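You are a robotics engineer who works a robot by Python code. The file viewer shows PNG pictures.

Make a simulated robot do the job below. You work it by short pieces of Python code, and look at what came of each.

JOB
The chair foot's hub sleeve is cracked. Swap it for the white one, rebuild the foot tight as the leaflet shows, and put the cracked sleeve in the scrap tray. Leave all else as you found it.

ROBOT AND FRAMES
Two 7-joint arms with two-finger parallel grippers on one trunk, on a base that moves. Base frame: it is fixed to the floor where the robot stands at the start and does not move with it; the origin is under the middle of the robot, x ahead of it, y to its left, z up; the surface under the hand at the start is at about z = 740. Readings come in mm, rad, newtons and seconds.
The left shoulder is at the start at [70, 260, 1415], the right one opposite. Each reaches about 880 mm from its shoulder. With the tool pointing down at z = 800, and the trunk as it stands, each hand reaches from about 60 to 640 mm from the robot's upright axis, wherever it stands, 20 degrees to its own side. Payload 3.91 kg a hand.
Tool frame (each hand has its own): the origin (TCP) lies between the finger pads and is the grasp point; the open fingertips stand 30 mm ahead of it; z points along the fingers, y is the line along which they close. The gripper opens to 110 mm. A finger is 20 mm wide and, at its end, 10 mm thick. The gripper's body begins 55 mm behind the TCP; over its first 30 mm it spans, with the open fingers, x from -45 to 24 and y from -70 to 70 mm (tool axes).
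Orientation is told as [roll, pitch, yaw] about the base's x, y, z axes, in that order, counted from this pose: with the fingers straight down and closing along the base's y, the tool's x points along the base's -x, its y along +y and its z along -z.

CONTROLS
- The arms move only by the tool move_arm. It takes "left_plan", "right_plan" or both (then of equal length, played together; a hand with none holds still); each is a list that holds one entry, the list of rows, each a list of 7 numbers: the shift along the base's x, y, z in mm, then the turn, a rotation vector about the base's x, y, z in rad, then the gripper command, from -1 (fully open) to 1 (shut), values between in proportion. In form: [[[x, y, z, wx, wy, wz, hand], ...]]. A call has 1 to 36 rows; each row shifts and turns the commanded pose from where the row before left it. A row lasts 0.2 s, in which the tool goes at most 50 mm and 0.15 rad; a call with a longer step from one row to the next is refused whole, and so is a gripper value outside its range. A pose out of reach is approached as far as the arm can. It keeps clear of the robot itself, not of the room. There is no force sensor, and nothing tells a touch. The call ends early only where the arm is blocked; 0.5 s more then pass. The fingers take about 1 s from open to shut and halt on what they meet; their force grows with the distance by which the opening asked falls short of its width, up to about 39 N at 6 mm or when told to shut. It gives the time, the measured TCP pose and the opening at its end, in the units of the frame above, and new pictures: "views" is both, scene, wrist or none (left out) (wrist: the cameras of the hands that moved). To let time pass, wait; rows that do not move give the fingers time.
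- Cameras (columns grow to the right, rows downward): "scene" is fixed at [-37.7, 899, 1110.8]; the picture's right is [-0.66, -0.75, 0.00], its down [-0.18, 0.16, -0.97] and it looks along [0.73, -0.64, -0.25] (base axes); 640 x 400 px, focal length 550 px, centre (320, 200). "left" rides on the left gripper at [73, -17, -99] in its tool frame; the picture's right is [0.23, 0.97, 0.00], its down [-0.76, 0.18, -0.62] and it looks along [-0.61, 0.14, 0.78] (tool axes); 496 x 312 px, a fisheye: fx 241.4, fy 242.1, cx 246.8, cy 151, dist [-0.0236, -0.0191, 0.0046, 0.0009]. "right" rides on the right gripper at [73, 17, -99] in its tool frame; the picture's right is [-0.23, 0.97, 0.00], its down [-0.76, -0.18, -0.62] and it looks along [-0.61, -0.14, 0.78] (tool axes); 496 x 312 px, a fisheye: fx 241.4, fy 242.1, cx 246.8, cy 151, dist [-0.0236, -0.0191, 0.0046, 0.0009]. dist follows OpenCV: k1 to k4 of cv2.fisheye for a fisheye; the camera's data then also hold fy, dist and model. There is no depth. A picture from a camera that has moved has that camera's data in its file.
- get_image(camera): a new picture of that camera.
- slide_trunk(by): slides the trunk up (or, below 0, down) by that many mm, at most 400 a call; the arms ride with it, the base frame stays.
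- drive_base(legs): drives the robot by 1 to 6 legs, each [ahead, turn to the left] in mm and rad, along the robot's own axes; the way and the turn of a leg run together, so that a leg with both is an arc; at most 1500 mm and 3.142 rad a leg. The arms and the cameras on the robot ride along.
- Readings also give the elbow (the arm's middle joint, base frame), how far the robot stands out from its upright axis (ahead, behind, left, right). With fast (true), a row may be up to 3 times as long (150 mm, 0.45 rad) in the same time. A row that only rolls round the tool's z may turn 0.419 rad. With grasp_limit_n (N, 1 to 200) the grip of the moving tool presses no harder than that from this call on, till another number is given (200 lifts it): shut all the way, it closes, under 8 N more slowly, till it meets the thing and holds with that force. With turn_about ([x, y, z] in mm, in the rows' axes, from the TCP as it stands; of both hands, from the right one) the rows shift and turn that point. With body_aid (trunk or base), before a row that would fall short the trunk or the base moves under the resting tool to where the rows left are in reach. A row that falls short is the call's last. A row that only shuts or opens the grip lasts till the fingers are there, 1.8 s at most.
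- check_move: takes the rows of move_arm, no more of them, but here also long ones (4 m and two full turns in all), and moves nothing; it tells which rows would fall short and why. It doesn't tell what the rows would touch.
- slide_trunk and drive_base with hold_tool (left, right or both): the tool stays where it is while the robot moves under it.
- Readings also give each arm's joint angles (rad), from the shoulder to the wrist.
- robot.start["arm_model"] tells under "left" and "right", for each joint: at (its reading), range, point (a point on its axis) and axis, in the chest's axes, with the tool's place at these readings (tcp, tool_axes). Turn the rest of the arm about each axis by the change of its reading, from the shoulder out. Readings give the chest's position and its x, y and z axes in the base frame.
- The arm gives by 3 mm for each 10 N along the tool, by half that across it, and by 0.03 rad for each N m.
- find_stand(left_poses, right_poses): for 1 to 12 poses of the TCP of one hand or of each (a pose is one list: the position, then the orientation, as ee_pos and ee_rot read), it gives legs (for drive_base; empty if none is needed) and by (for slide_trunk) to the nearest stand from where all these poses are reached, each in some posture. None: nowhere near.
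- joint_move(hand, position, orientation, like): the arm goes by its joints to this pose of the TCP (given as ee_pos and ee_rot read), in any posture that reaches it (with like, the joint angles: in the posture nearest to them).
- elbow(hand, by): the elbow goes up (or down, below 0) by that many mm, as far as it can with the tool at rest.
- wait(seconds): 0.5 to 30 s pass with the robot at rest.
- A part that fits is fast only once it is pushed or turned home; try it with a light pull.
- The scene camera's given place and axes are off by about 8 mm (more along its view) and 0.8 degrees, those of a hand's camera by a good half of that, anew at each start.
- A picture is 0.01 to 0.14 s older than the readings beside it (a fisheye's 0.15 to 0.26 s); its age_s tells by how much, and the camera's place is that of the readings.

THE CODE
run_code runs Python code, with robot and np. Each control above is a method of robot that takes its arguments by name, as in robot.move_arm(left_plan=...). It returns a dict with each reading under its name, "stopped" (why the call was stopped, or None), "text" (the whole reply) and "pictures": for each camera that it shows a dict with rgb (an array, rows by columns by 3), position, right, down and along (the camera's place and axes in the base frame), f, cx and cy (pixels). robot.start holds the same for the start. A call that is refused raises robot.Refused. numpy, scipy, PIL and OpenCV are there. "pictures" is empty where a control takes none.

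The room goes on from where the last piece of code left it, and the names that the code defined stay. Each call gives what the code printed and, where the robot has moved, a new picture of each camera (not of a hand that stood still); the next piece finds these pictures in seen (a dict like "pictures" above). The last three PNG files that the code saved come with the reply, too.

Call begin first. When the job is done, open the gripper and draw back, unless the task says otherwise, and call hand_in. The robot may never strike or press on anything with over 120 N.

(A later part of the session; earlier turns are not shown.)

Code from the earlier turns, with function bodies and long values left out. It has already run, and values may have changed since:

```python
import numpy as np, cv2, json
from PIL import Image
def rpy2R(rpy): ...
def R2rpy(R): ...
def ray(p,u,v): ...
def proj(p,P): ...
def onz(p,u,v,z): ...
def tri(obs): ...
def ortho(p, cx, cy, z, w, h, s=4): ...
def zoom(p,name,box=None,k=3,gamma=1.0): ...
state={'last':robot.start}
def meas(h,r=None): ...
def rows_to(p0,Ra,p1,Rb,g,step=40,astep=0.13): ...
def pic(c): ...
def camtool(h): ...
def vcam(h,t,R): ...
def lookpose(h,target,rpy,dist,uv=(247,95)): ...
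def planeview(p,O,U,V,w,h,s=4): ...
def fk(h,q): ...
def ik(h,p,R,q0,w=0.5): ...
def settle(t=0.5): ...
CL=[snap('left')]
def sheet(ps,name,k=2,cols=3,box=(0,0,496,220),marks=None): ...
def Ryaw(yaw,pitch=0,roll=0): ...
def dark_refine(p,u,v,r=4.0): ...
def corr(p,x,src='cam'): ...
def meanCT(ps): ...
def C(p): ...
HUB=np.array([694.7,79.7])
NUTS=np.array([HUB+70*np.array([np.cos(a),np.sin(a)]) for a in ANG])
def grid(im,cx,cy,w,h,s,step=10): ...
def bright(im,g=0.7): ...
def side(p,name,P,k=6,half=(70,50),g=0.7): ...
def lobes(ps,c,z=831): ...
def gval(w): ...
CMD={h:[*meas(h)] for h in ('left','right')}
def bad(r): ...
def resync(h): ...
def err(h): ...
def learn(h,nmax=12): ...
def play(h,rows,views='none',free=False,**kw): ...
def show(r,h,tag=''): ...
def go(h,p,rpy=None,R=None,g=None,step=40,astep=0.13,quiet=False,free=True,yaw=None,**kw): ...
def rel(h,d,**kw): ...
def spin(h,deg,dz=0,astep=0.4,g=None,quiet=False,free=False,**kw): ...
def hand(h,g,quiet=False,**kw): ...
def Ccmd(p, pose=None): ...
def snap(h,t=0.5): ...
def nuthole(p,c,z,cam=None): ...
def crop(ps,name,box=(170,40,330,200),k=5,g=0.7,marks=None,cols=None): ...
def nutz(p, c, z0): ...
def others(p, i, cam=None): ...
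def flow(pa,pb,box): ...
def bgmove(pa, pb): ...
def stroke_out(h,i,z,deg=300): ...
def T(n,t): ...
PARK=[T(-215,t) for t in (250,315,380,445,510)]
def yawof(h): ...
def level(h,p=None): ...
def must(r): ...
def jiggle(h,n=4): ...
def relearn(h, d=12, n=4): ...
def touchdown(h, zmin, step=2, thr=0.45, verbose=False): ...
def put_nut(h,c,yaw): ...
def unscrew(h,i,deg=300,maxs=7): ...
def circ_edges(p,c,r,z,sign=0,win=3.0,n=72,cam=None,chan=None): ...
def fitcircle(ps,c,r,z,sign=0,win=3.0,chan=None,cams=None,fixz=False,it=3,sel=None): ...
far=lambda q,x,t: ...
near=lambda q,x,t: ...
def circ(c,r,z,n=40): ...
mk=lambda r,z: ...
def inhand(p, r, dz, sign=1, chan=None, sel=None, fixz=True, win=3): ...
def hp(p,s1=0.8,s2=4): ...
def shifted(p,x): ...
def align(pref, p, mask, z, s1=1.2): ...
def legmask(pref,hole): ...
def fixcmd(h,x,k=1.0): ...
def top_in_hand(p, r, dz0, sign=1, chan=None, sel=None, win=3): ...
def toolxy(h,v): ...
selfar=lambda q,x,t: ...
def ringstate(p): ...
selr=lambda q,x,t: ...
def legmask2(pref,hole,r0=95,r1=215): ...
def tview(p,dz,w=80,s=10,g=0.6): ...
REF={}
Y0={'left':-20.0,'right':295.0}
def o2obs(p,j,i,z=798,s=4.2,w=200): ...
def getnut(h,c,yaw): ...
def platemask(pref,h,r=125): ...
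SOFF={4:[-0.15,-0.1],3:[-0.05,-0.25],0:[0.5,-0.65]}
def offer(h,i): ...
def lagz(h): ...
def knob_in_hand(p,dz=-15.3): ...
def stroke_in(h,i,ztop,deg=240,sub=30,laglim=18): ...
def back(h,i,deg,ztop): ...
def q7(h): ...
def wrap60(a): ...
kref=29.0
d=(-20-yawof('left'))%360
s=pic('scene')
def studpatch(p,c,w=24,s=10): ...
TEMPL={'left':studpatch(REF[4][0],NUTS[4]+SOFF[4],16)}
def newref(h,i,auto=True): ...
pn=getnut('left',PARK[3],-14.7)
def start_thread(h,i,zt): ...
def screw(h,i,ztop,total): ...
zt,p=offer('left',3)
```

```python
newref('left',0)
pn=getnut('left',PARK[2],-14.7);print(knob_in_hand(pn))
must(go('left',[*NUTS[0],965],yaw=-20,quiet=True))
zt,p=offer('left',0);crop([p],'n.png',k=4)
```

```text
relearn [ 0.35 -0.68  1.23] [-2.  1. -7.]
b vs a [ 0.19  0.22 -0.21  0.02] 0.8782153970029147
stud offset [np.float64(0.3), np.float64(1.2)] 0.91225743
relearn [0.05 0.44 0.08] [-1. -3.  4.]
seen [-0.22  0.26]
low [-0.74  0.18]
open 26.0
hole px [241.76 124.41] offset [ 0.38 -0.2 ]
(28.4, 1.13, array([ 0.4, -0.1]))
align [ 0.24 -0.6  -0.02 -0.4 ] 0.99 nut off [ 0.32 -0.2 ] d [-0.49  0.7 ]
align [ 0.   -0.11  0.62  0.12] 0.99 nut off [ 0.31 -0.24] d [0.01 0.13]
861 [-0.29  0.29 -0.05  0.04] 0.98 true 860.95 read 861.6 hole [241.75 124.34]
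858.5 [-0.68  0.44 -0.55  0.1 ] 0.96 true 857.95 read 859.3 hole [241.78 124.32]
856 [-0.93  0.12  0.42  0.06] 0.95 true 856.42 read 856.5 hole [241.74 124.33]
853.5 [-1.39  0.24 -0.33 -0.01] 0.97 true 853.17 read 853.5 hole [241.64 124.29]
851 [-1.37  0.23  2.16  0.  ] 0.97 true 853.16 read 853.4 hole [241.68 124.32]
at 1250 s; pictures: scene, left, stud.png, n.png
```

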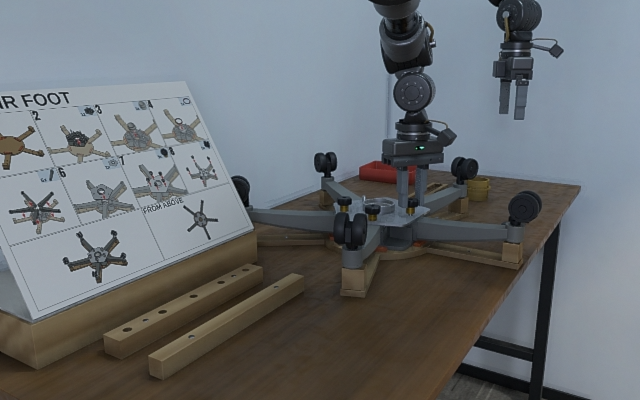

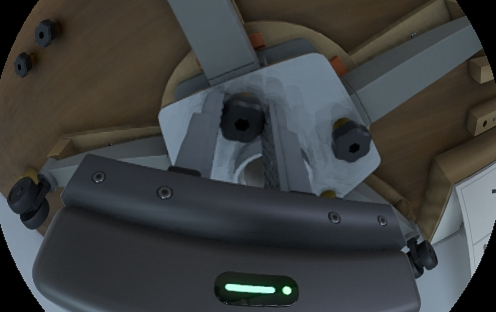

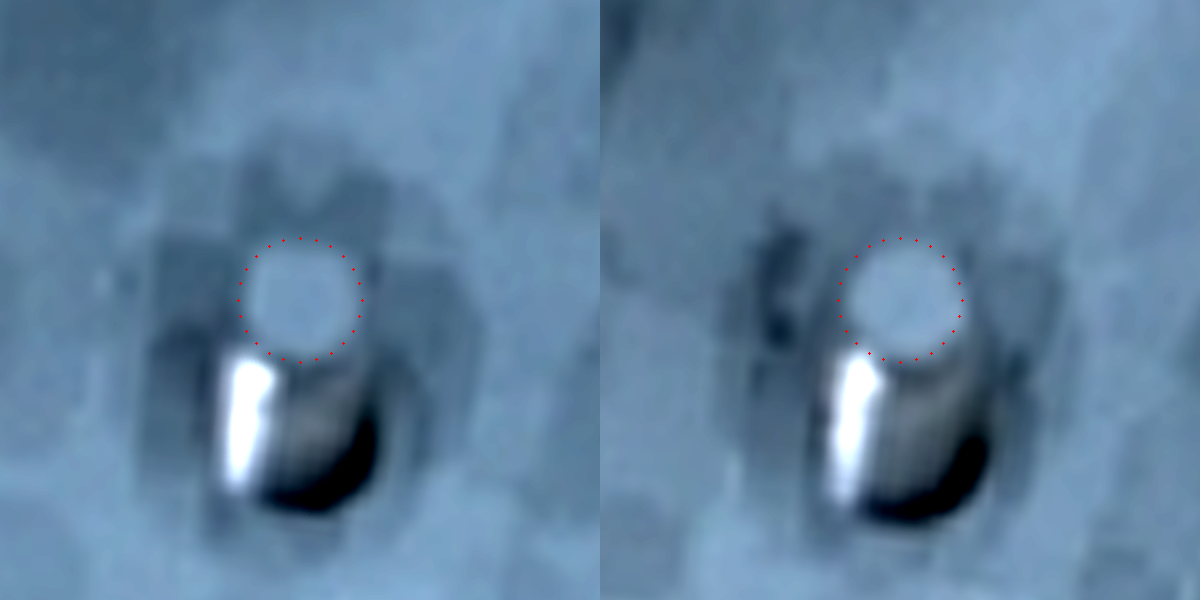

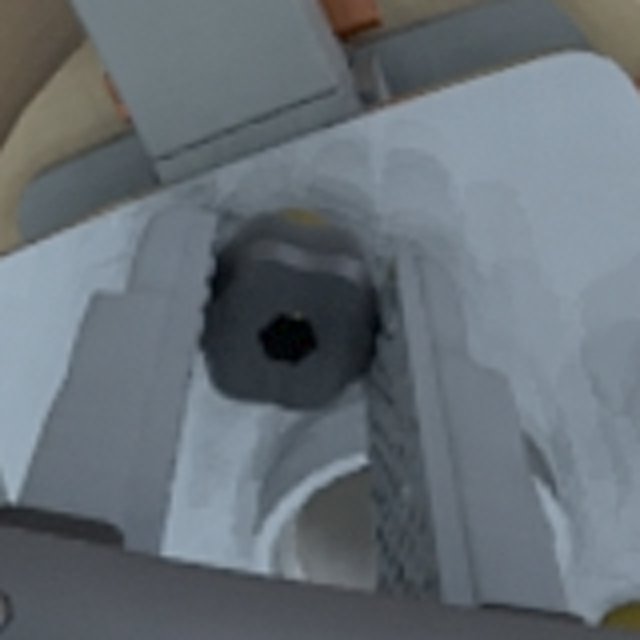

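```python
ok=start_thread('left',0,zt);print('caught',ok)
if ok:
    z=back('left',0,240,836.5);tot=screw('left',0,836,240);print('total',tot)
    rel('left',[0,0,40],step=15,quiet=True)
    go('left',[*CMD['left'][0][:2],990],quiet=True);go('left',[440,380,1000],yaw=-10,quiet=True)
    must(go('right',[*NUTS[1],980],yaw=55,g=gval(44),quiet=True));must(spin('right',240,free=True))
    newref('right',1,auto=False)
    crop([REF[1][0]],'n.png',box=(0,0,496,230),k=3)
```

```text
pull [0.09 0.06 0.33] open 26.0 z 852.4 852.4
caught True
   align [-0.08 -0.84  0.76 -0.35] 0.98 nut top (834.99, 0.49)
[(300, -2, 26.4), (360, -2, 26.4), (420, 2, 26.4), (480, 3, 26.4)]
   align [ 0.25 -0.17  0.83  0.23] 0.98 nut top (834.46, 0.15)
[(540, -3, 26.5), (600, 1, 26.5), (660, -5, 26.5), (720, -5, 26.5)]
   align [ 0.14  0.15  0.61 -0.23] 0.98 nut top (833.29, 0.44)
[(780, 2, 26.4), (840, 6, 26.4), (900, 2, 26.4), (960, 2, 26.4)]
   align [-0.3   0.18  0.37  0.34] 0.98 nut top (832.24, 0.52)
[(1020, -7, 26.4), (1080, -3, 26.4), (1140, 3, 26.4), (1200, -3, 26.4)]
   align [ 0.06 -0.32  0.87  0.15] 0.99 nut top (831.37, 0.53)
[(1260, 0, 26.3), (1272, -5, 26.3), (1284, -3, 26.3), (1296, 0, 26.3), (1308, -4, 26.3), (1320, -1, 26.3), (1332, -3, 26.3), (1344, 3, 26.3), (1356, -3, 26.3), (1368, 1, 26.3), (1380, -3, 26.3), (1392, -2, 26.3), (1404, 0, 26.3), (1416, 0, 26.3), (1428, 0, 26.3), (1440, 4, 26.3)]
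   align [ 0.31 -0.36  0.77 -0.37] 0.98 nut top (830.66, 0.57)
[(1452, 8, 26.6), (1458, 4, 26.6), (1470, 8, 26.6), (1476, 5, 26.6), (1482, 10, 26.6), (1488, 6, 26.6), (1494, 12, 26.6), (1500, 2, 26.6), (1512, 6, 26.6), (1518, 5, 26.6), (1524, 4, 26.6), (1536, 10, 26.6), (1542, 11, 26.6), (1548, 11, 26.6), (1554, 11, 26.6), (1560, 15, 26.6), (1566, 13, 26.6), (1572, 9, 26.6), (1578, 12, 26.6), (1584, 14, 26.6), (1590, 13, 26.6), (1596, 18, 26.4), (1602, 28, 27.7)]
at stop (lag, opening, knob angle in room): [(28, 27.7, np.float64(34.8)), (28, 28.2, np.float64(35.2))]
   align [-0.2   0.83  0.57  0.02] 0.97 nut top (830.66, 0.24)
total 1602
right t1392.6 cmd[691.91   9.61 980.3 ] yaw -65.0 err[ 0.59 -0.31  1.3 ] mrad[-1. -2.  1.] open 44.6 q7 -1.792
relearn [ 0.23 -0.06  0.44] [-2. -1. -1.]
b vs a [ 0.18  0.48  0.22 -0.05] 0.9256991714280727
at 1402 s; pictures: scene, right, left, stud.png, n.png
```

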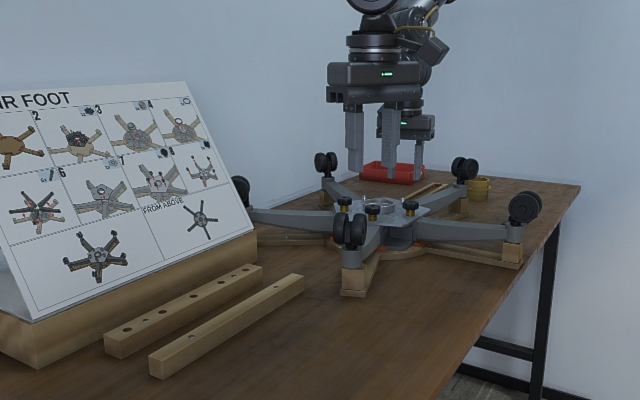

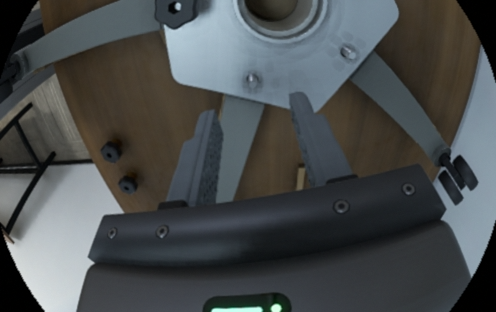

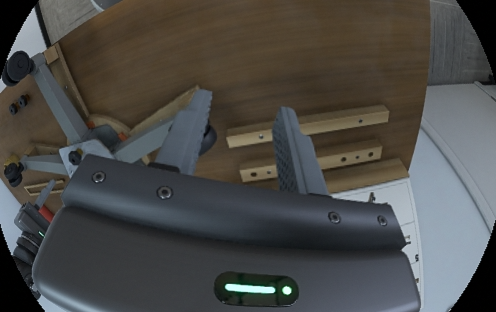

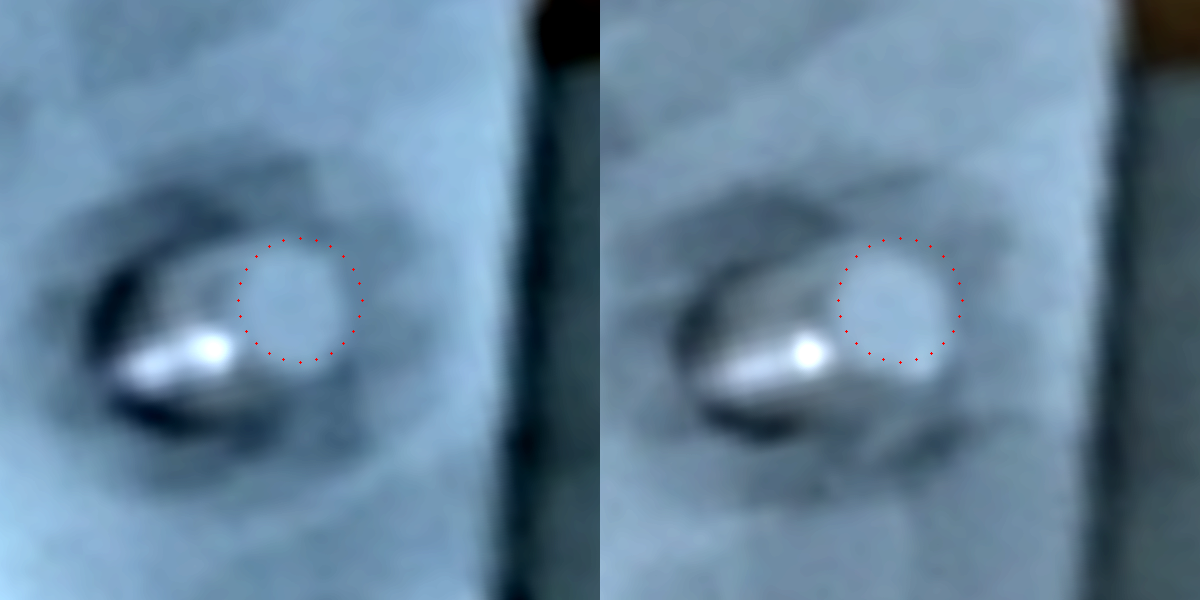

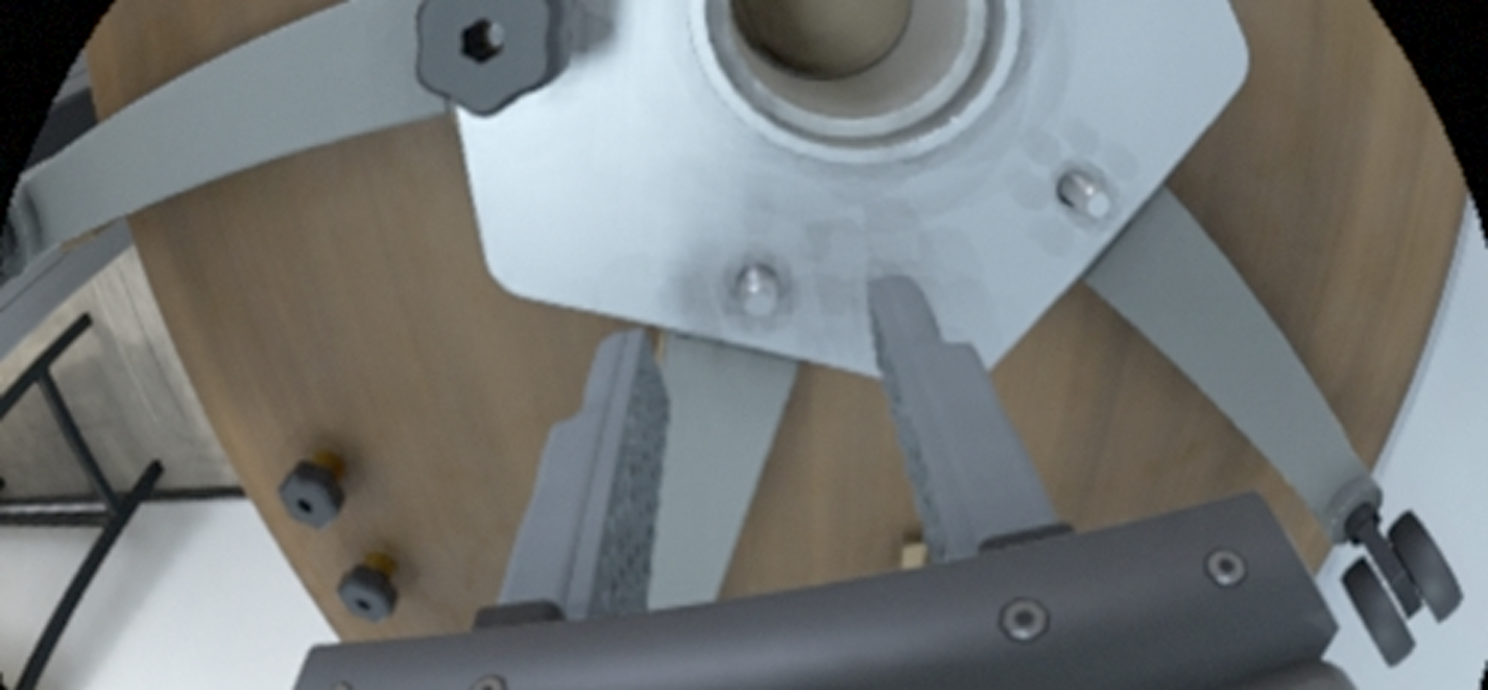

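```python
SOFF[1]=[-0.5,0.6];TEMPL['right']=studpatch(REF[1][0],NUTS[1]+SOFF[1],16)
go('right',[*NUTS[1],965],quiet=True);must(spin('right',-240,free=True,quiet=True))
must(go('right',[*PARK[1],965],yaw=45,quiet=True))
print(robot.check_move(right_plan=[[[0,0,0,0,0,np.radians(-29.7),-1],[0,0,-180,0,0,0,-1]]])['text'])
pn=getnut('right',PARK[1],15.3);print(knob_in_hand(pn),pn['q'])
must(spin('right',39.7,free=True,quiet=True))
must(go('right',[*NUTS[1],965],yaw=55,quiet=True));must(spin('right',240,free=True))
zt,p=offer('right',1);crop([p],'n.png',k=4)
```

```text
right hand would fall short: row 1, 2 (row 1: joint 3, 7 at its end (1 is at the shoulder); short by 1.0 mm and 0.192 rad; another posture of the arm reaches the last pose; with body_aid the robot looks for a place from which the rows are in reach)
!!! None ['right hand out of reach, approached as far as the arm can: row 3 (row 3: joint 3, 7 at its end (1 is at the shoulder); short by 1.0 mm and 0.07 rad)'] err [ 0.53 -1.56  1.1 ] [0.01 0.   0.2 ]
Traceback (most recent call last):
  File "code83", line 6, in <module>
    pn=getnut('right',PARK[1],15.3);print(knob_in_hand(pn),pn['q'])
  File "code71", line 7, in getnut
    must(go(h,[*CMD[h][0][:2],965],quiet=True,g=gval(44)));must(go(h,[*c,965],yaw=yaw,quiet=True))
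                                                           ~~~~^^^^^^^^^^^^^^^^^^^^^^^^^^^^^^^^^^^
  File "code36", line 7, in must
    if not r['ok']: raise RuntimeError('move fell short')
                    ^^^^^^^^^^^^^^^^^^^^^^^^^^^^^^^^^^^^^
RuntimeError: move fell short
at 1409 s; pictures: scene, right
```

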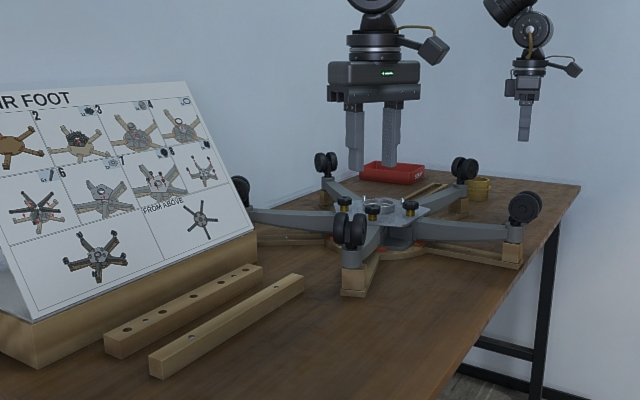

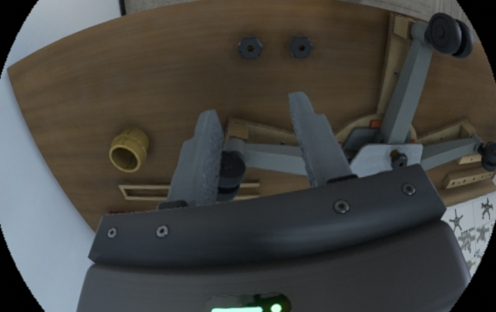

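```python
must(go('right',[*PARK[1],965],yaw=75,quiet=True));must(go('right',[*PARK[1],965],yaw=135.3,quiet=True))
print(robot.check_move(right_plan=[[[0,0,-180,0,0,0,-1]]])['text'])
pn=getnut('right',PARK[1],135.3);print(knob_in_hand(pn),pn['q'])
must(go('right',[*NUTS[1],965],yaw=135.3,quiet=True));must(spin('right',159.7,free=True))
zt,p=offer('right',1);crop([p],'n.png',k=4)
```

```text
every row is in reach
relearn [ 0.13 -0.42 -0.71] [ 0. -0. -3.]
seen [ 0.89 -0.45]
low [ 0.27 -0.75]
open 26.6
hole px [254.98 127.11] offset [ 0.06 -0.3 ]
(28.8, 0.69, array([-0.3,  0.2])) [0.932, 0.627, -2.135, 1.841, -0.71, -0.721, 0.531]
right t1432.0 cmd[691.85   9.72 965.03] yaw -65.0 err[ 0.85 -0.32  0.37] mrad[ 3. -0.  0.] open 26.6 q7 -1.815
align [0.28 1.1  1.25 0.38] 0.99 nut off [0.02 0.39] d [-0.31 -1.44]
align [-0.78  0.49 -0.75  0.08] 0.99 nut off [0.04 0.41] d [ 0.77 -0.51]
align [ 0.55 -0.11  0.14 -0.  ] 0.99 nut off [0.04 0.38] d [-0.55  0.13]
align [-0.27 -0.66 -0.11  0.11] 0.99 nut off [0.03 0.39] d [0.27 0.65]
861 [-0.71  1.24  1.24 -0.09] 0.99 true 862.24 read 861.7 hole [254.98 126.97]
858.5 [-0.55  1.71  0.52 -0.15] 0.97 true 859.02 read 858.7 hole [254.97 126.96]
856 [-0.84  1.14  1.06 -0.07] 0.96 true 857.06 read 855.6 hole [255.03 126.99]
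853.5 [-1.28  1.89  0.81 -0.2 ] 0.95 true 854.31 read 854.1 hole [254.94 126.85]
851 [-1.26  1.9   3.36 -0.21] 0.95 true 854.36 read 854.1 hole [254.92 126.84]
at 1444 s; pictures: scene, right, n.png
```

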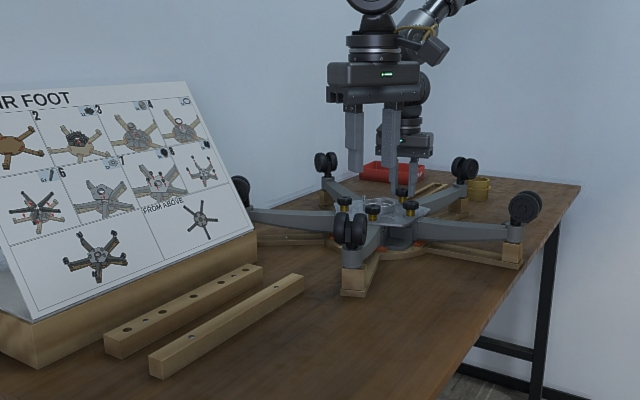

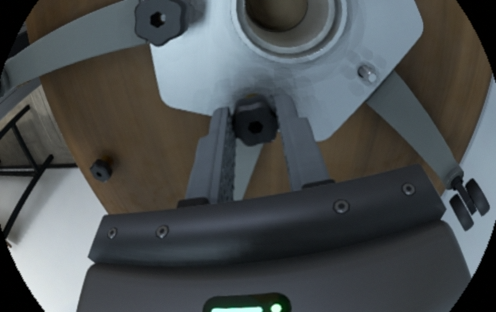

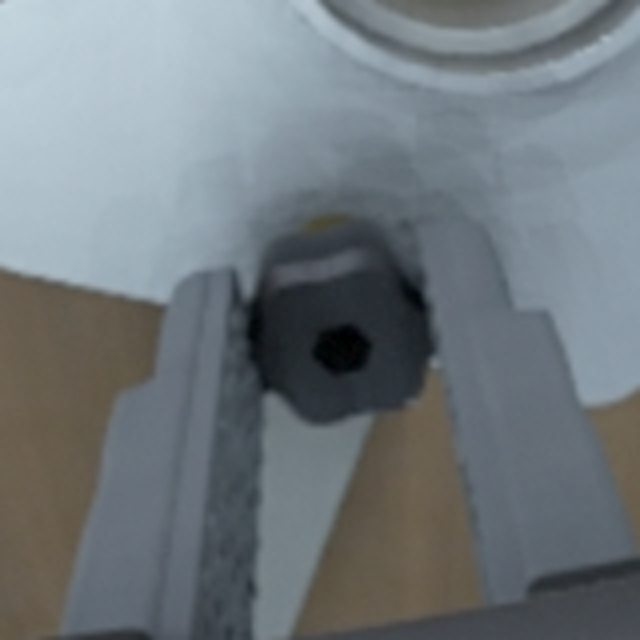

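```python
rel('right',[-0.4,0.6,0],free=False,quiet=True)
ok=start_thread('right',1,zt);print('caught',ok)
if ok:
    z=back('right',1,240,836.5)
    p=snap('right');print('nut seen',nuthole(p,NUTS[1]+SOFF[1],836.5)[1][:2]-NUTS[1])
    tot=screw('right',1,836.2,240);print('total',tot)
    rel('right',[0,0,40],step=15,quiet=True)
    newref('right',2)
```

```text
pull [0.29 0.07 0.06] open 26.3 z 853.3 853.3
caught True
   align [-0.37  1.6   1.69 -0.77] 0.98 nut top (834.85, 0.41)
nut seen [-1.19  1.54]
[(300, 1, 26.4), (360, -2, 26.4), (420, -2, 26.4), (480, 2, 26.4)]
   align [-0.58  0.2   0.18  0.11] 0.99 nut top (833.93, 0.42)
[(540, -6, 26.6), (600, -1, 26.6), (660, -2, 26.6), (720, 1, 26.6)]
   align [-0.36  0.1   0.37 -0.26] 0.99 nut top (832.99, 0.49)
[(780, 7, 26.3), (840, 7, 26.3), (900, 4, 26.3), (960, 4, 26.3)]
   align [ 0.9  -0.64  0.21  0.58] 0.99 nut top (832.22, 0.31)
[(1020, 0, 26.2), (1080, -1, 26.2), (1140, -2, 26.2), (1200, 2, 26.2)]
   align [-0.64  0.74  1.5  -0.2 ] 0.99 nut top (831.14, 0.55)
[(1260, 0, 26.4), (1272, 4, 26.4), (1284, 1, 26.4), (1296, -1, 26.4), (1308, -1, 26.4), (1320, -3, 26.4), (1332, -3, 26.4), (1344, 0, 26.4), (1356, -1, 26.4), (1368, 0, 26.4), (1380, 0, 26.4), (1392, -1, 26.4), (1404, 2, 26.4), (1416, 2, 26.4), (1428, 3, 26.4), (1440, 5, 26.4)]
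   align [-0.34  0.34  0.39 -0.51] 0.98 nut top (830.45, 0.2)
[(1452, 11, 26.1), (1458, 7, 26.1), (1464, 6, 26.1), (1470, 11, 26.1), (1476, 9, 26.1), (1482, 11, 26.1), (1488, 12, 26.1), (1494, 12, 26.1), (1500, 8, 26.1), (1506, 15, 26.1), (1512, 14, 26.1), (1518, 12, 26.1), (1524, 14, 26.1), (1530, 15, 26.1), (1536, 15, 26.1), (1542, 15, 26.1), (1548, 11, 26.1), (1554, 17, 26.1), (1560, 14, 26.1), (1566, 17, 26.1), (1572, 22, 26.1)]
at stop (lag, opening, knob angle in room): [(16, 26.1, np.float64(14.9)), (18, 26.1, np.float64(12.9)), (19, 26.1, np.float64(10.4))]
   align [0.32 0.08 0.03 0.02] 0.98 nut top (830.09, 0.25)
total 1572
relearn [ 0.37 -2.1  -0.22] [1. 5. 3.]
b vs a [ 0.19  0.23 -0.06 -0.23] 0.9172665488870453
stud offset [np.float64(0.6), np.float64(-2.5)] 0.91062796
at 1585 s; pictures: scene, right, stud.png
```

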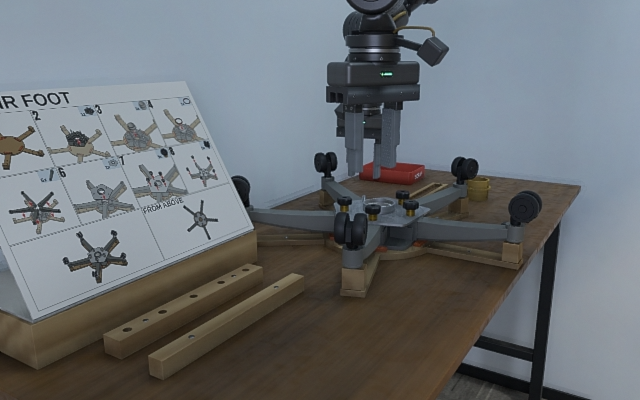

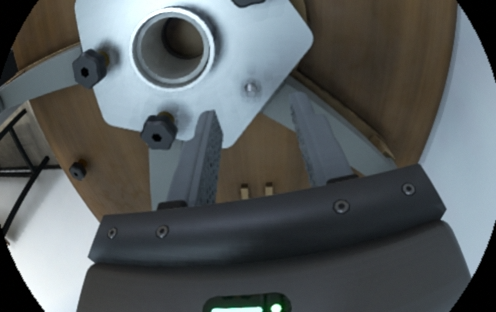

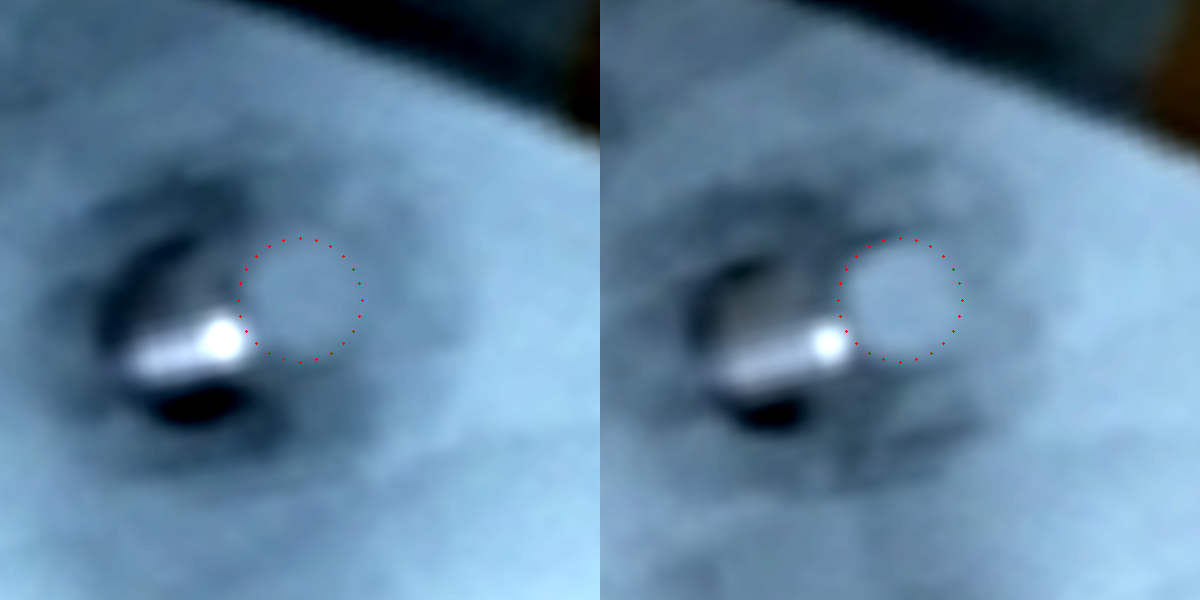

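```python
def tighten(h,i,yaw0):
    # hand is above the foot near yaw0; grip the knob by its flats and turn until the pads are prised open
    c=NUTS[i].copy()
    must(go(h,[*c,885],yaw=yaw0,quiet=True,g=gval(42)));relearn(h);go(h,[*c,862],yaw=yaw0,quiet=True,step=10,free=False)
    p=snap(h);c=nuthole(p,c,831)[1][:2]
    if np.linalg.norm(c-NUTS[i])>5: raise RuntimeError('nut not found')
    go(h,[*c,846],quiet=True,step=8,free=False);p=snap(h);c2=nuthole(p,c,831)[1][:2];k,amp,_=knob_in_hand(p,831-846)
    d=wrap60(k-29.5);print('nut',i,'at',c2-NUTS[i],'knob in room',round((yawof(h)+k)%60,1),'amp',amp)
    spin(h,d,quiet=True);go(h,[*c2,846],quiet=True,free=False)
    hand(h,1.0,quiet=True);o0=state['last'][h+'_opening']
    if not 25<o0<28: raise RuntimeError('grip %s'%o0)
    log=[(0,round(lagz(h)),o0)];done=0
    while done<60:
        must(spin(h,-2.5,astep=0.05,quiet=True));done+=2.5;settle();o=state['last'][h+'_opening'];o0=min(o,o0);log.append((done,round(lagz(h)),o))
        if o>o0+1.4 or lagz(h)>45: break
    print(log);spin(h,1.5,astep=0.05,quiet=True);hand(h,gval(42),quiet=True)
    p=snap(h);print('   knob in room now',round((yawof(h)+knob_in_hand(p,831-846)[0])%60,1))
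    rel(h,[0,0,40],step=15,quiet=True);return done
tighten('right',1,255)
```

```text
relearn [-0.6   0.18  0.1 ] [ 1.  1. -1.]
nut 1 at [-0.98 -0.9 ] knob in room 9.2 amp 0.86
[(0, -1, 26.5), (2.5, 16, 26.5), (5.0, 15, 26.5), (7.5, 16, 26.5), (10.0, 19, 26.5), (12.5, 14, 26.5), (15.0, 15, 26.7), (17.5, 17, 26.7), (20.0, 16, 26.7), (22.5, 19, 26.7), (25.0, 16, 26.7), (27.5, 21, 26.7), (30.0, 27, 26.7), (32.5, 33, 26.8), (35.0, 29, 27.5), (37.5, 29, 28.2)]
   knob in room now 41.5
at 1613 s; pictures: scene, right
```

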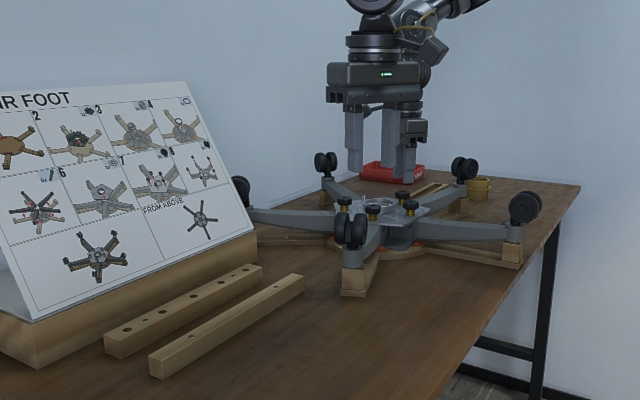

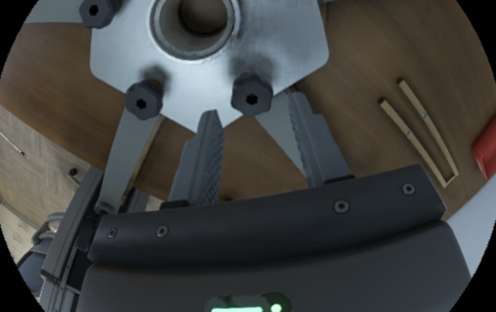

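```python
print(yawof('right'))
spin('right',(295-yawof('right'))%360,free=True,quiet=True)
newref('right',2)
go('right',[*NUTS[2],965],quiet=True);must(spin('right',-219.7,free=True,quiet=True))
pn=getnut('right',PARK[0],75.3);print(knob_in_hand(pn),pn['q'])
must(go('right',[*NUTS[2],965],yaw=75.3,quiet=True));must(spin('right',219.7,free=True))
zt,p=offer('right',2);crop([p],'n.png',k=4)
```

```text
-116.29478730203012
relearn [ 1.42 -0.05 -0.67] [-0. -3. -1.]
b vs a [-0.19  0.54 -0.43  0.51] 0.9190695223271647
stud offset [np.float64(1.5), np.float64(-1.0)] 0.8989817
relearn [-0.35  0.56  1.03] [1. 0. 6.]
seen [ 0.85 -0.52]
low [ 0.22 -0.25]
open 26.3
hole px [254.95 126.97] offset [-0.26 -0.29]
(-29.7, 0.89, array([-0.4,  0.2])) [0.953, 0.422, -2.166, 1.805, -0.81, -0.731, 1.815]
right t1648.5 cmd[760.01  55.16 965.01] yaw -65.0 err[-1.41  0.04 -0.21] mrad[ 1.  1. -2.] open 26.3 q7 -1.979
align [ 0.86  0.71 -1.44 -0.28] 0.98 nut off [-0.05  0.53] d [-0.8  -1.17]
align [0.41 0.54 0.5  0.06] 0.99 nut off [-0.04  0.53] d [-0.42 -0.54]
align [-0.2   0.07  0.27  0.1 ] 0.99 nut off [-0.06  0.52] d [ 0.21 -0.07]
861 [ 0.26 -0.35 -0.23 -0.04] 0.98 true 860.77 read 861.1 hole [254.86 126.75]
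858.5 [-0.16  0.07  0.03 -0.13] 0.98 true 858.53 read 859.2 hole [254.9  126.78]
856 [ 0.35 -0.38  0.12 -0.6 ] 0.96 true 856.12 read 855.5 hole [254.85 126.77]
853.5 [ 0.14  0.24 -0.31 -0.81] 0.98 true 853.19 read 853.6 hole [254.85 126.64]
851 [ 0.15  0.24  2.2  -0.81] 0.98 true 853.2 read 853.6 hole [254.86 126.63]
at 1659 s; pictures: scene, right, stud.png, n.png
```

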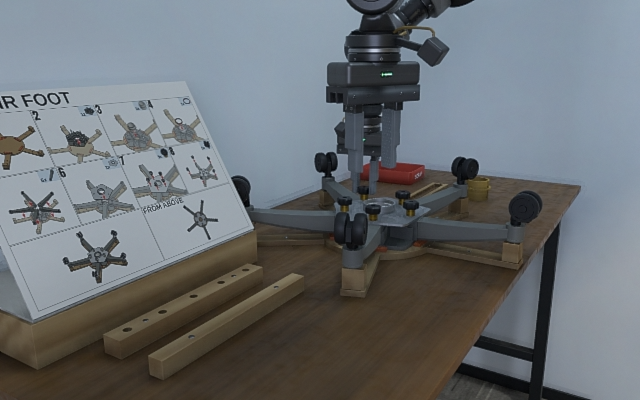

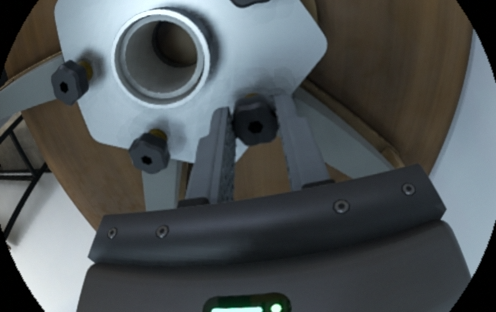

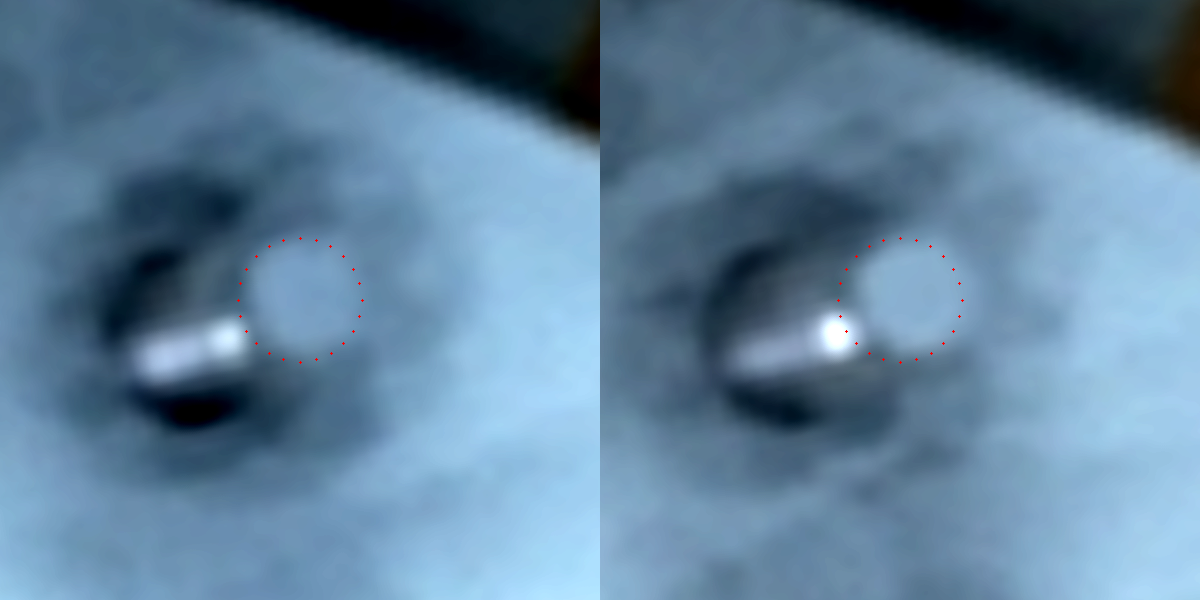

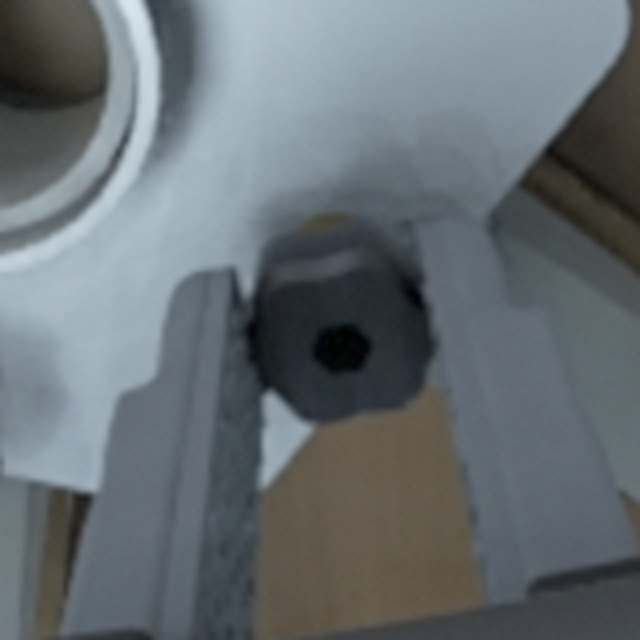

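```python
def screw(h,i,ztop,total):
    c=NUTS[i]+SOFF[i]
    for s in range(8):
        go(h,[*c,ztop+15.0],free=False,quiet=True,step=5);hand(h,1.0,quiet=True);o=state['last'][h+'_opening']
        if not 25<o<27.5: raise RuntimeError('grip %s'%o)
        done=0;log=[];o0=o
        while done<240:
            sub=60 if total+60<=1380 else 15 if total<1575 else 3
            sub=min(sub,240-done)
            must(spin(h,-sub,dz=-1.2*sub/360,astep=0.25 if sub>20 else 0.1,quiet=True));done+=sub;total+=sub;settle();l=lagz(h);o=state['last'][h+'_opening'];o0=min(o0,o)
            log.append((total,round(l),o))
            if o>o0+1.4 or l>45:
                print(log);spin(h,1.5,astep=0.05,quiet=True);done-=1.5
                z=back(h,i,done,831.5);return total
        print(log)
        ztop=0.6*(ztop-0.8)+0.4*back(h,i,240,ztop-1);ztop=max(ztop,831.2)
    raise RuntimeError('no stop found')
ok=start_thread('right',2,zt);print('caught',ok)
if ok:
    z=back('right',2,240,836.5)
    tot=screw('right',2,836.0,240);print('total',tot)
    rel('right',[0,0,40],step=15,quiet=True)
```

```text
pull [0.03 0.02 0.03] open 26.3 z 853.2 853.2
caught True
   align [ 0.41 -0.47  0.88 -0.87] 0.98 nut top (836.04, 0.31)
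[(300, 1, 26.4), (360, 2, 26.4), (420, 2, 26.4), (480, 7, 26.4)]
   align [0.49 0.23 0.74 0.32] 0.98 nut top (835.36, 0.02)
[(540, -5, 26.5), (600, -2, 26.5), (660, -1, 26.5), (720, 4, 26.5)]
   align [ 0.29 -0.57  0.04  0.25] 0.98 nut top (834.39, 0.16)
[(780, 0, 26.4), (840, -1, 26.4), (900, -4, 26.4), (960, -5, 26.4)]
   align [-0.34 -0.39  0.4  -0.28] 0.99 nut top (833.53, 0.15)
[(1020, 4, 26.2), (1080, 3, 26.2), (1140, 1, 26.2), (1200, 1, 26.2)]
   align [ 0.81  0.35  0.77 -0.18] 0.98 nut top (832.61, 0.12)
[(1260, 3, 26.5), (1320, 1, 26.5), (1380, 7, 26.5), (1395, 8, 26.5), (1410, 3, 26.5), (1425, 8, 26.5), (1440, 5, 26.5)]
   align [ 0.48 -1.2   0.59  0.07] 0.98 nut top (831.61, 0.29)
[(1455, 9, 26.3), (1470, 8, 26.3), (1485, 8, 26.3), (1500, 4, 26.3), (1515, 9, 26.3), (1530, 11, 26.3), (1545, 10, 26.3), (1560, 9, 26.3), (1575, 14, 26.3), (1578, 21, 26.3), (1581, 16, 26.3), (1584, 17, 26.3), (1587, 17, 26.3), (1590, 18, 26.3), (1593, 18, 26.3), (1596, 16, 26.3), (1599, 19, 26.3), (1602, 20, 26.3), (1605, 21, 26.3), (1608, 24, 26.9), (1611, 21, 26.9), (1614, 21, 26.9), (1617, 24, 26.9), (1620, 21, 26.9), (1623, 26, 26.9), (1626, 20, 26.9), (1629, 18, 26.3), (1632, 23, 26.3), (1635, 20, 26.3), (1638, 30, 26.3), (1641, 33, 27.4), (1644, 29, 27.9)]
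   align [ 0.53 -0.09 -0.37  0.41] 0.97 nut top (831.04, 0.15)
total 1644
at 1784 s; pictures: scene, right
```

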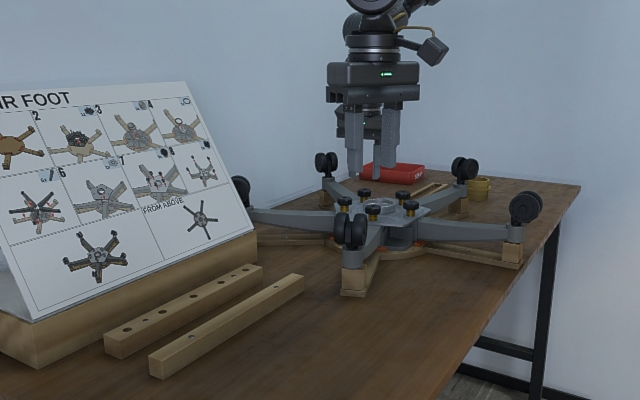

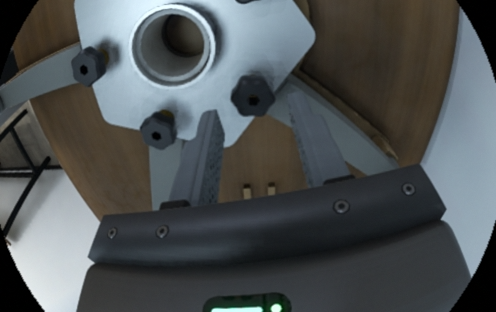

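```python
spin('right',-40,free=True,quiet=True)
tighten('right',1,255)
spin('right',(255-yawof('right')+180)%360-180,free=True,quiet=True)
tighten('right',2,255)
go('right',[*CMD['right'][0][:2],990],quiet=True);spin('right',-((yawof('right')-55)%360),free=True,quiet=True)
go('right',[640,-280,1000],yaw=51.5,quiet=True);print(state['last']['right_joint angles'])
must(go('left',[*NUTS[4],990],yaw=-60,quiet=True,g=gval(42)))
for i in (4,3,0):
    tighten('left',i,-60)
```

```text
relearn [-2.8   0.59  0.89] [ 3. -2. -2.]
nut 1 at [-2.11  0.88] knob in room 43.5 amp 1.12
[(0, -1, 26.4), (2.5, 17, 26.4), (5.0, 30, 26.5), (7.5, 31, 27.1), (10.0, 31, 27.8)]
   knob in room now 40.3
relearn [0.94 0.24 0.67] [-1.  1.  1.]
nut 2 at [-0.77 -0.94] knob in room 10.6 amp 0.93
[(0, -1, 26.6), (2.5, 19, 26.4), (5.0, 34, 26.6), (7.5, 31, 27.3), (10.0, 28, 27.8)]
   knob in room now 9.4
[1.361, 1.031, -1.958, 2.21, -1.157, -0.419, 2.07]
relearn [ 0.57  0.32 -0.58] [ 0.  3. -1.]
nut 4 at [1.2  1.62] knob in room 2.0 amp 0.92
[(0, 4, 26.6), (2.5, 30, 26.6), (5.0, 29, 27.1), (7.5, 27, 27.7), (10.0, 26, 28.0), (12.5, 28, 28.4)]
   knob in room now 2.6
relearn [-0.33  0.6   0.28] [ 2. -7. -1.]
nut 3 at [0.32 0.44] knob in room 28.5 amp 1.05
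[(0, 3, 26.7), (2.5, 13, 26.4), (5.0, 33, 26.5), (7.5, 35, 27.0), (10.0, 28, 27.8)]
   knob in room now 24.2
relearn [ 0.16 -0.93 -0.08] [-5.  5.  1.]
nut 0 at [-1.32  2.03] knob in room 34.9 amp 1.14
[(0, 1, 26.5), (2.5, 27, 26.5), (5.0, 29, 26.7), (7.5, 28, 27.3), (10.0, 25, 28.1)]
   knob in room now 33.0
at 1883 s; pictures: scene, right, left
```

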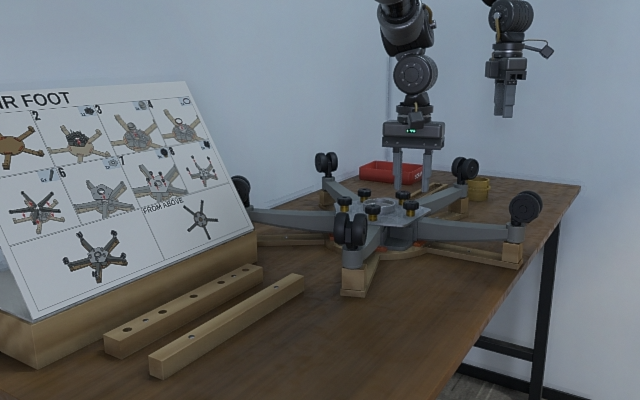

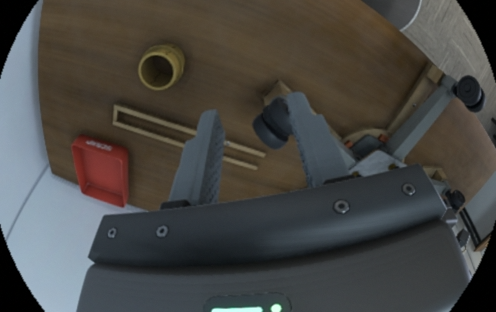

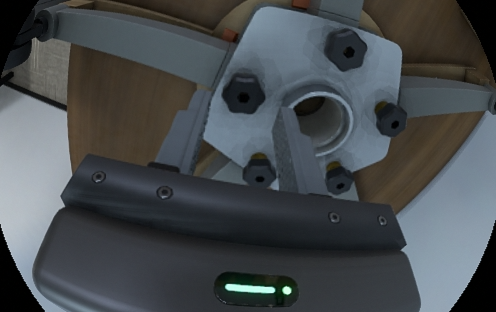

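```python
go('left',[*HUB,940],yaw=-20,g=-1.0,quiet=True);FV=[snap('left')]
for k in range(4): spin('left',-62,free=True,quiet=True);FV.append(snap('left'))
spin('left',248,free=True,quiet=True)
for rpy in ([0,-0.4,-2.0],[0,-0.35,-0.6]):
    t=lookpose('left',np.r_[HUB,831],rpy,225,(247,90));t[2]=max(t[2],928)
    go('left',t,rpy,quiet=True);FV.append(snap('left'))
def nutfit(ps):
    out=[]
    for i in range(5):
        ob=[]
        for p in ps:
            q=C(p);u,v=proj(q,np.r_[NUTS[i],831])
            if v<10 or v>165: continue
            uv,P=nuthole(p,NUTS[i],831,cam=q);u2,v2,g=dark_refine(p,*uv)
            if g and np.linalg.norm(P[:2]-NUTS[i])<4: ob.append((q,u2,v2))
        X,res=tri(ob);out.append(X);print(i,X,len(ob),max(res))
    return np.array(out)
print('now');Nn=nutfit(FV);print('start');Ns=nutfit(CL[:5]+[CL[6],CL[10]])
print('collar',fitcircle(FV,HUB,29.6,819,1,win=2.5),'start',fitcircle(CL[:5]+[CL[6],CL[10]],HUB,29.6,819,1,win=2.5))
go('left',[640,150,990],yaw=-20,quiet=True);go('left',[430,560,1020],yaw=-10,quiet=True)
settle();s=pic('scene');zoom(s,'s1.png',(320,170,450,270),12,0.8)
crop([FV[0],FV[5]],'n.png',box=(60,0,440,180),k=4,cols=1)
```

```text
now
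0 [626.16  62.76 831.42] 5 0.5
1 [689.33  10.46 831.46] 6 0.7
2 [759.18  54.14 831.03] 6 0.6
3 [738.82 133.71 831.54] 6 1.1
4 [656.96 139.48 831.58] 6 1.2
start
0 [627.35  61.44 831.48] 5 0.5
1 [691.48  10.09 831.22] 5 0.6
2 [760.01  55.41 831.12] 5 0.8
3 [738.04 134.64 831.18] 4 0.8
4 [656.14 138.13 831.65] 7 0.9
collar (array([694.23,  79.04,  29.58, 819.24]), 0.20928918220613232) start (array([694.56,  79.75,  29.51, 819.06]), 0.25865131449999734)
at 1905 s; pictures: scene, left, s1.png, n.png
```

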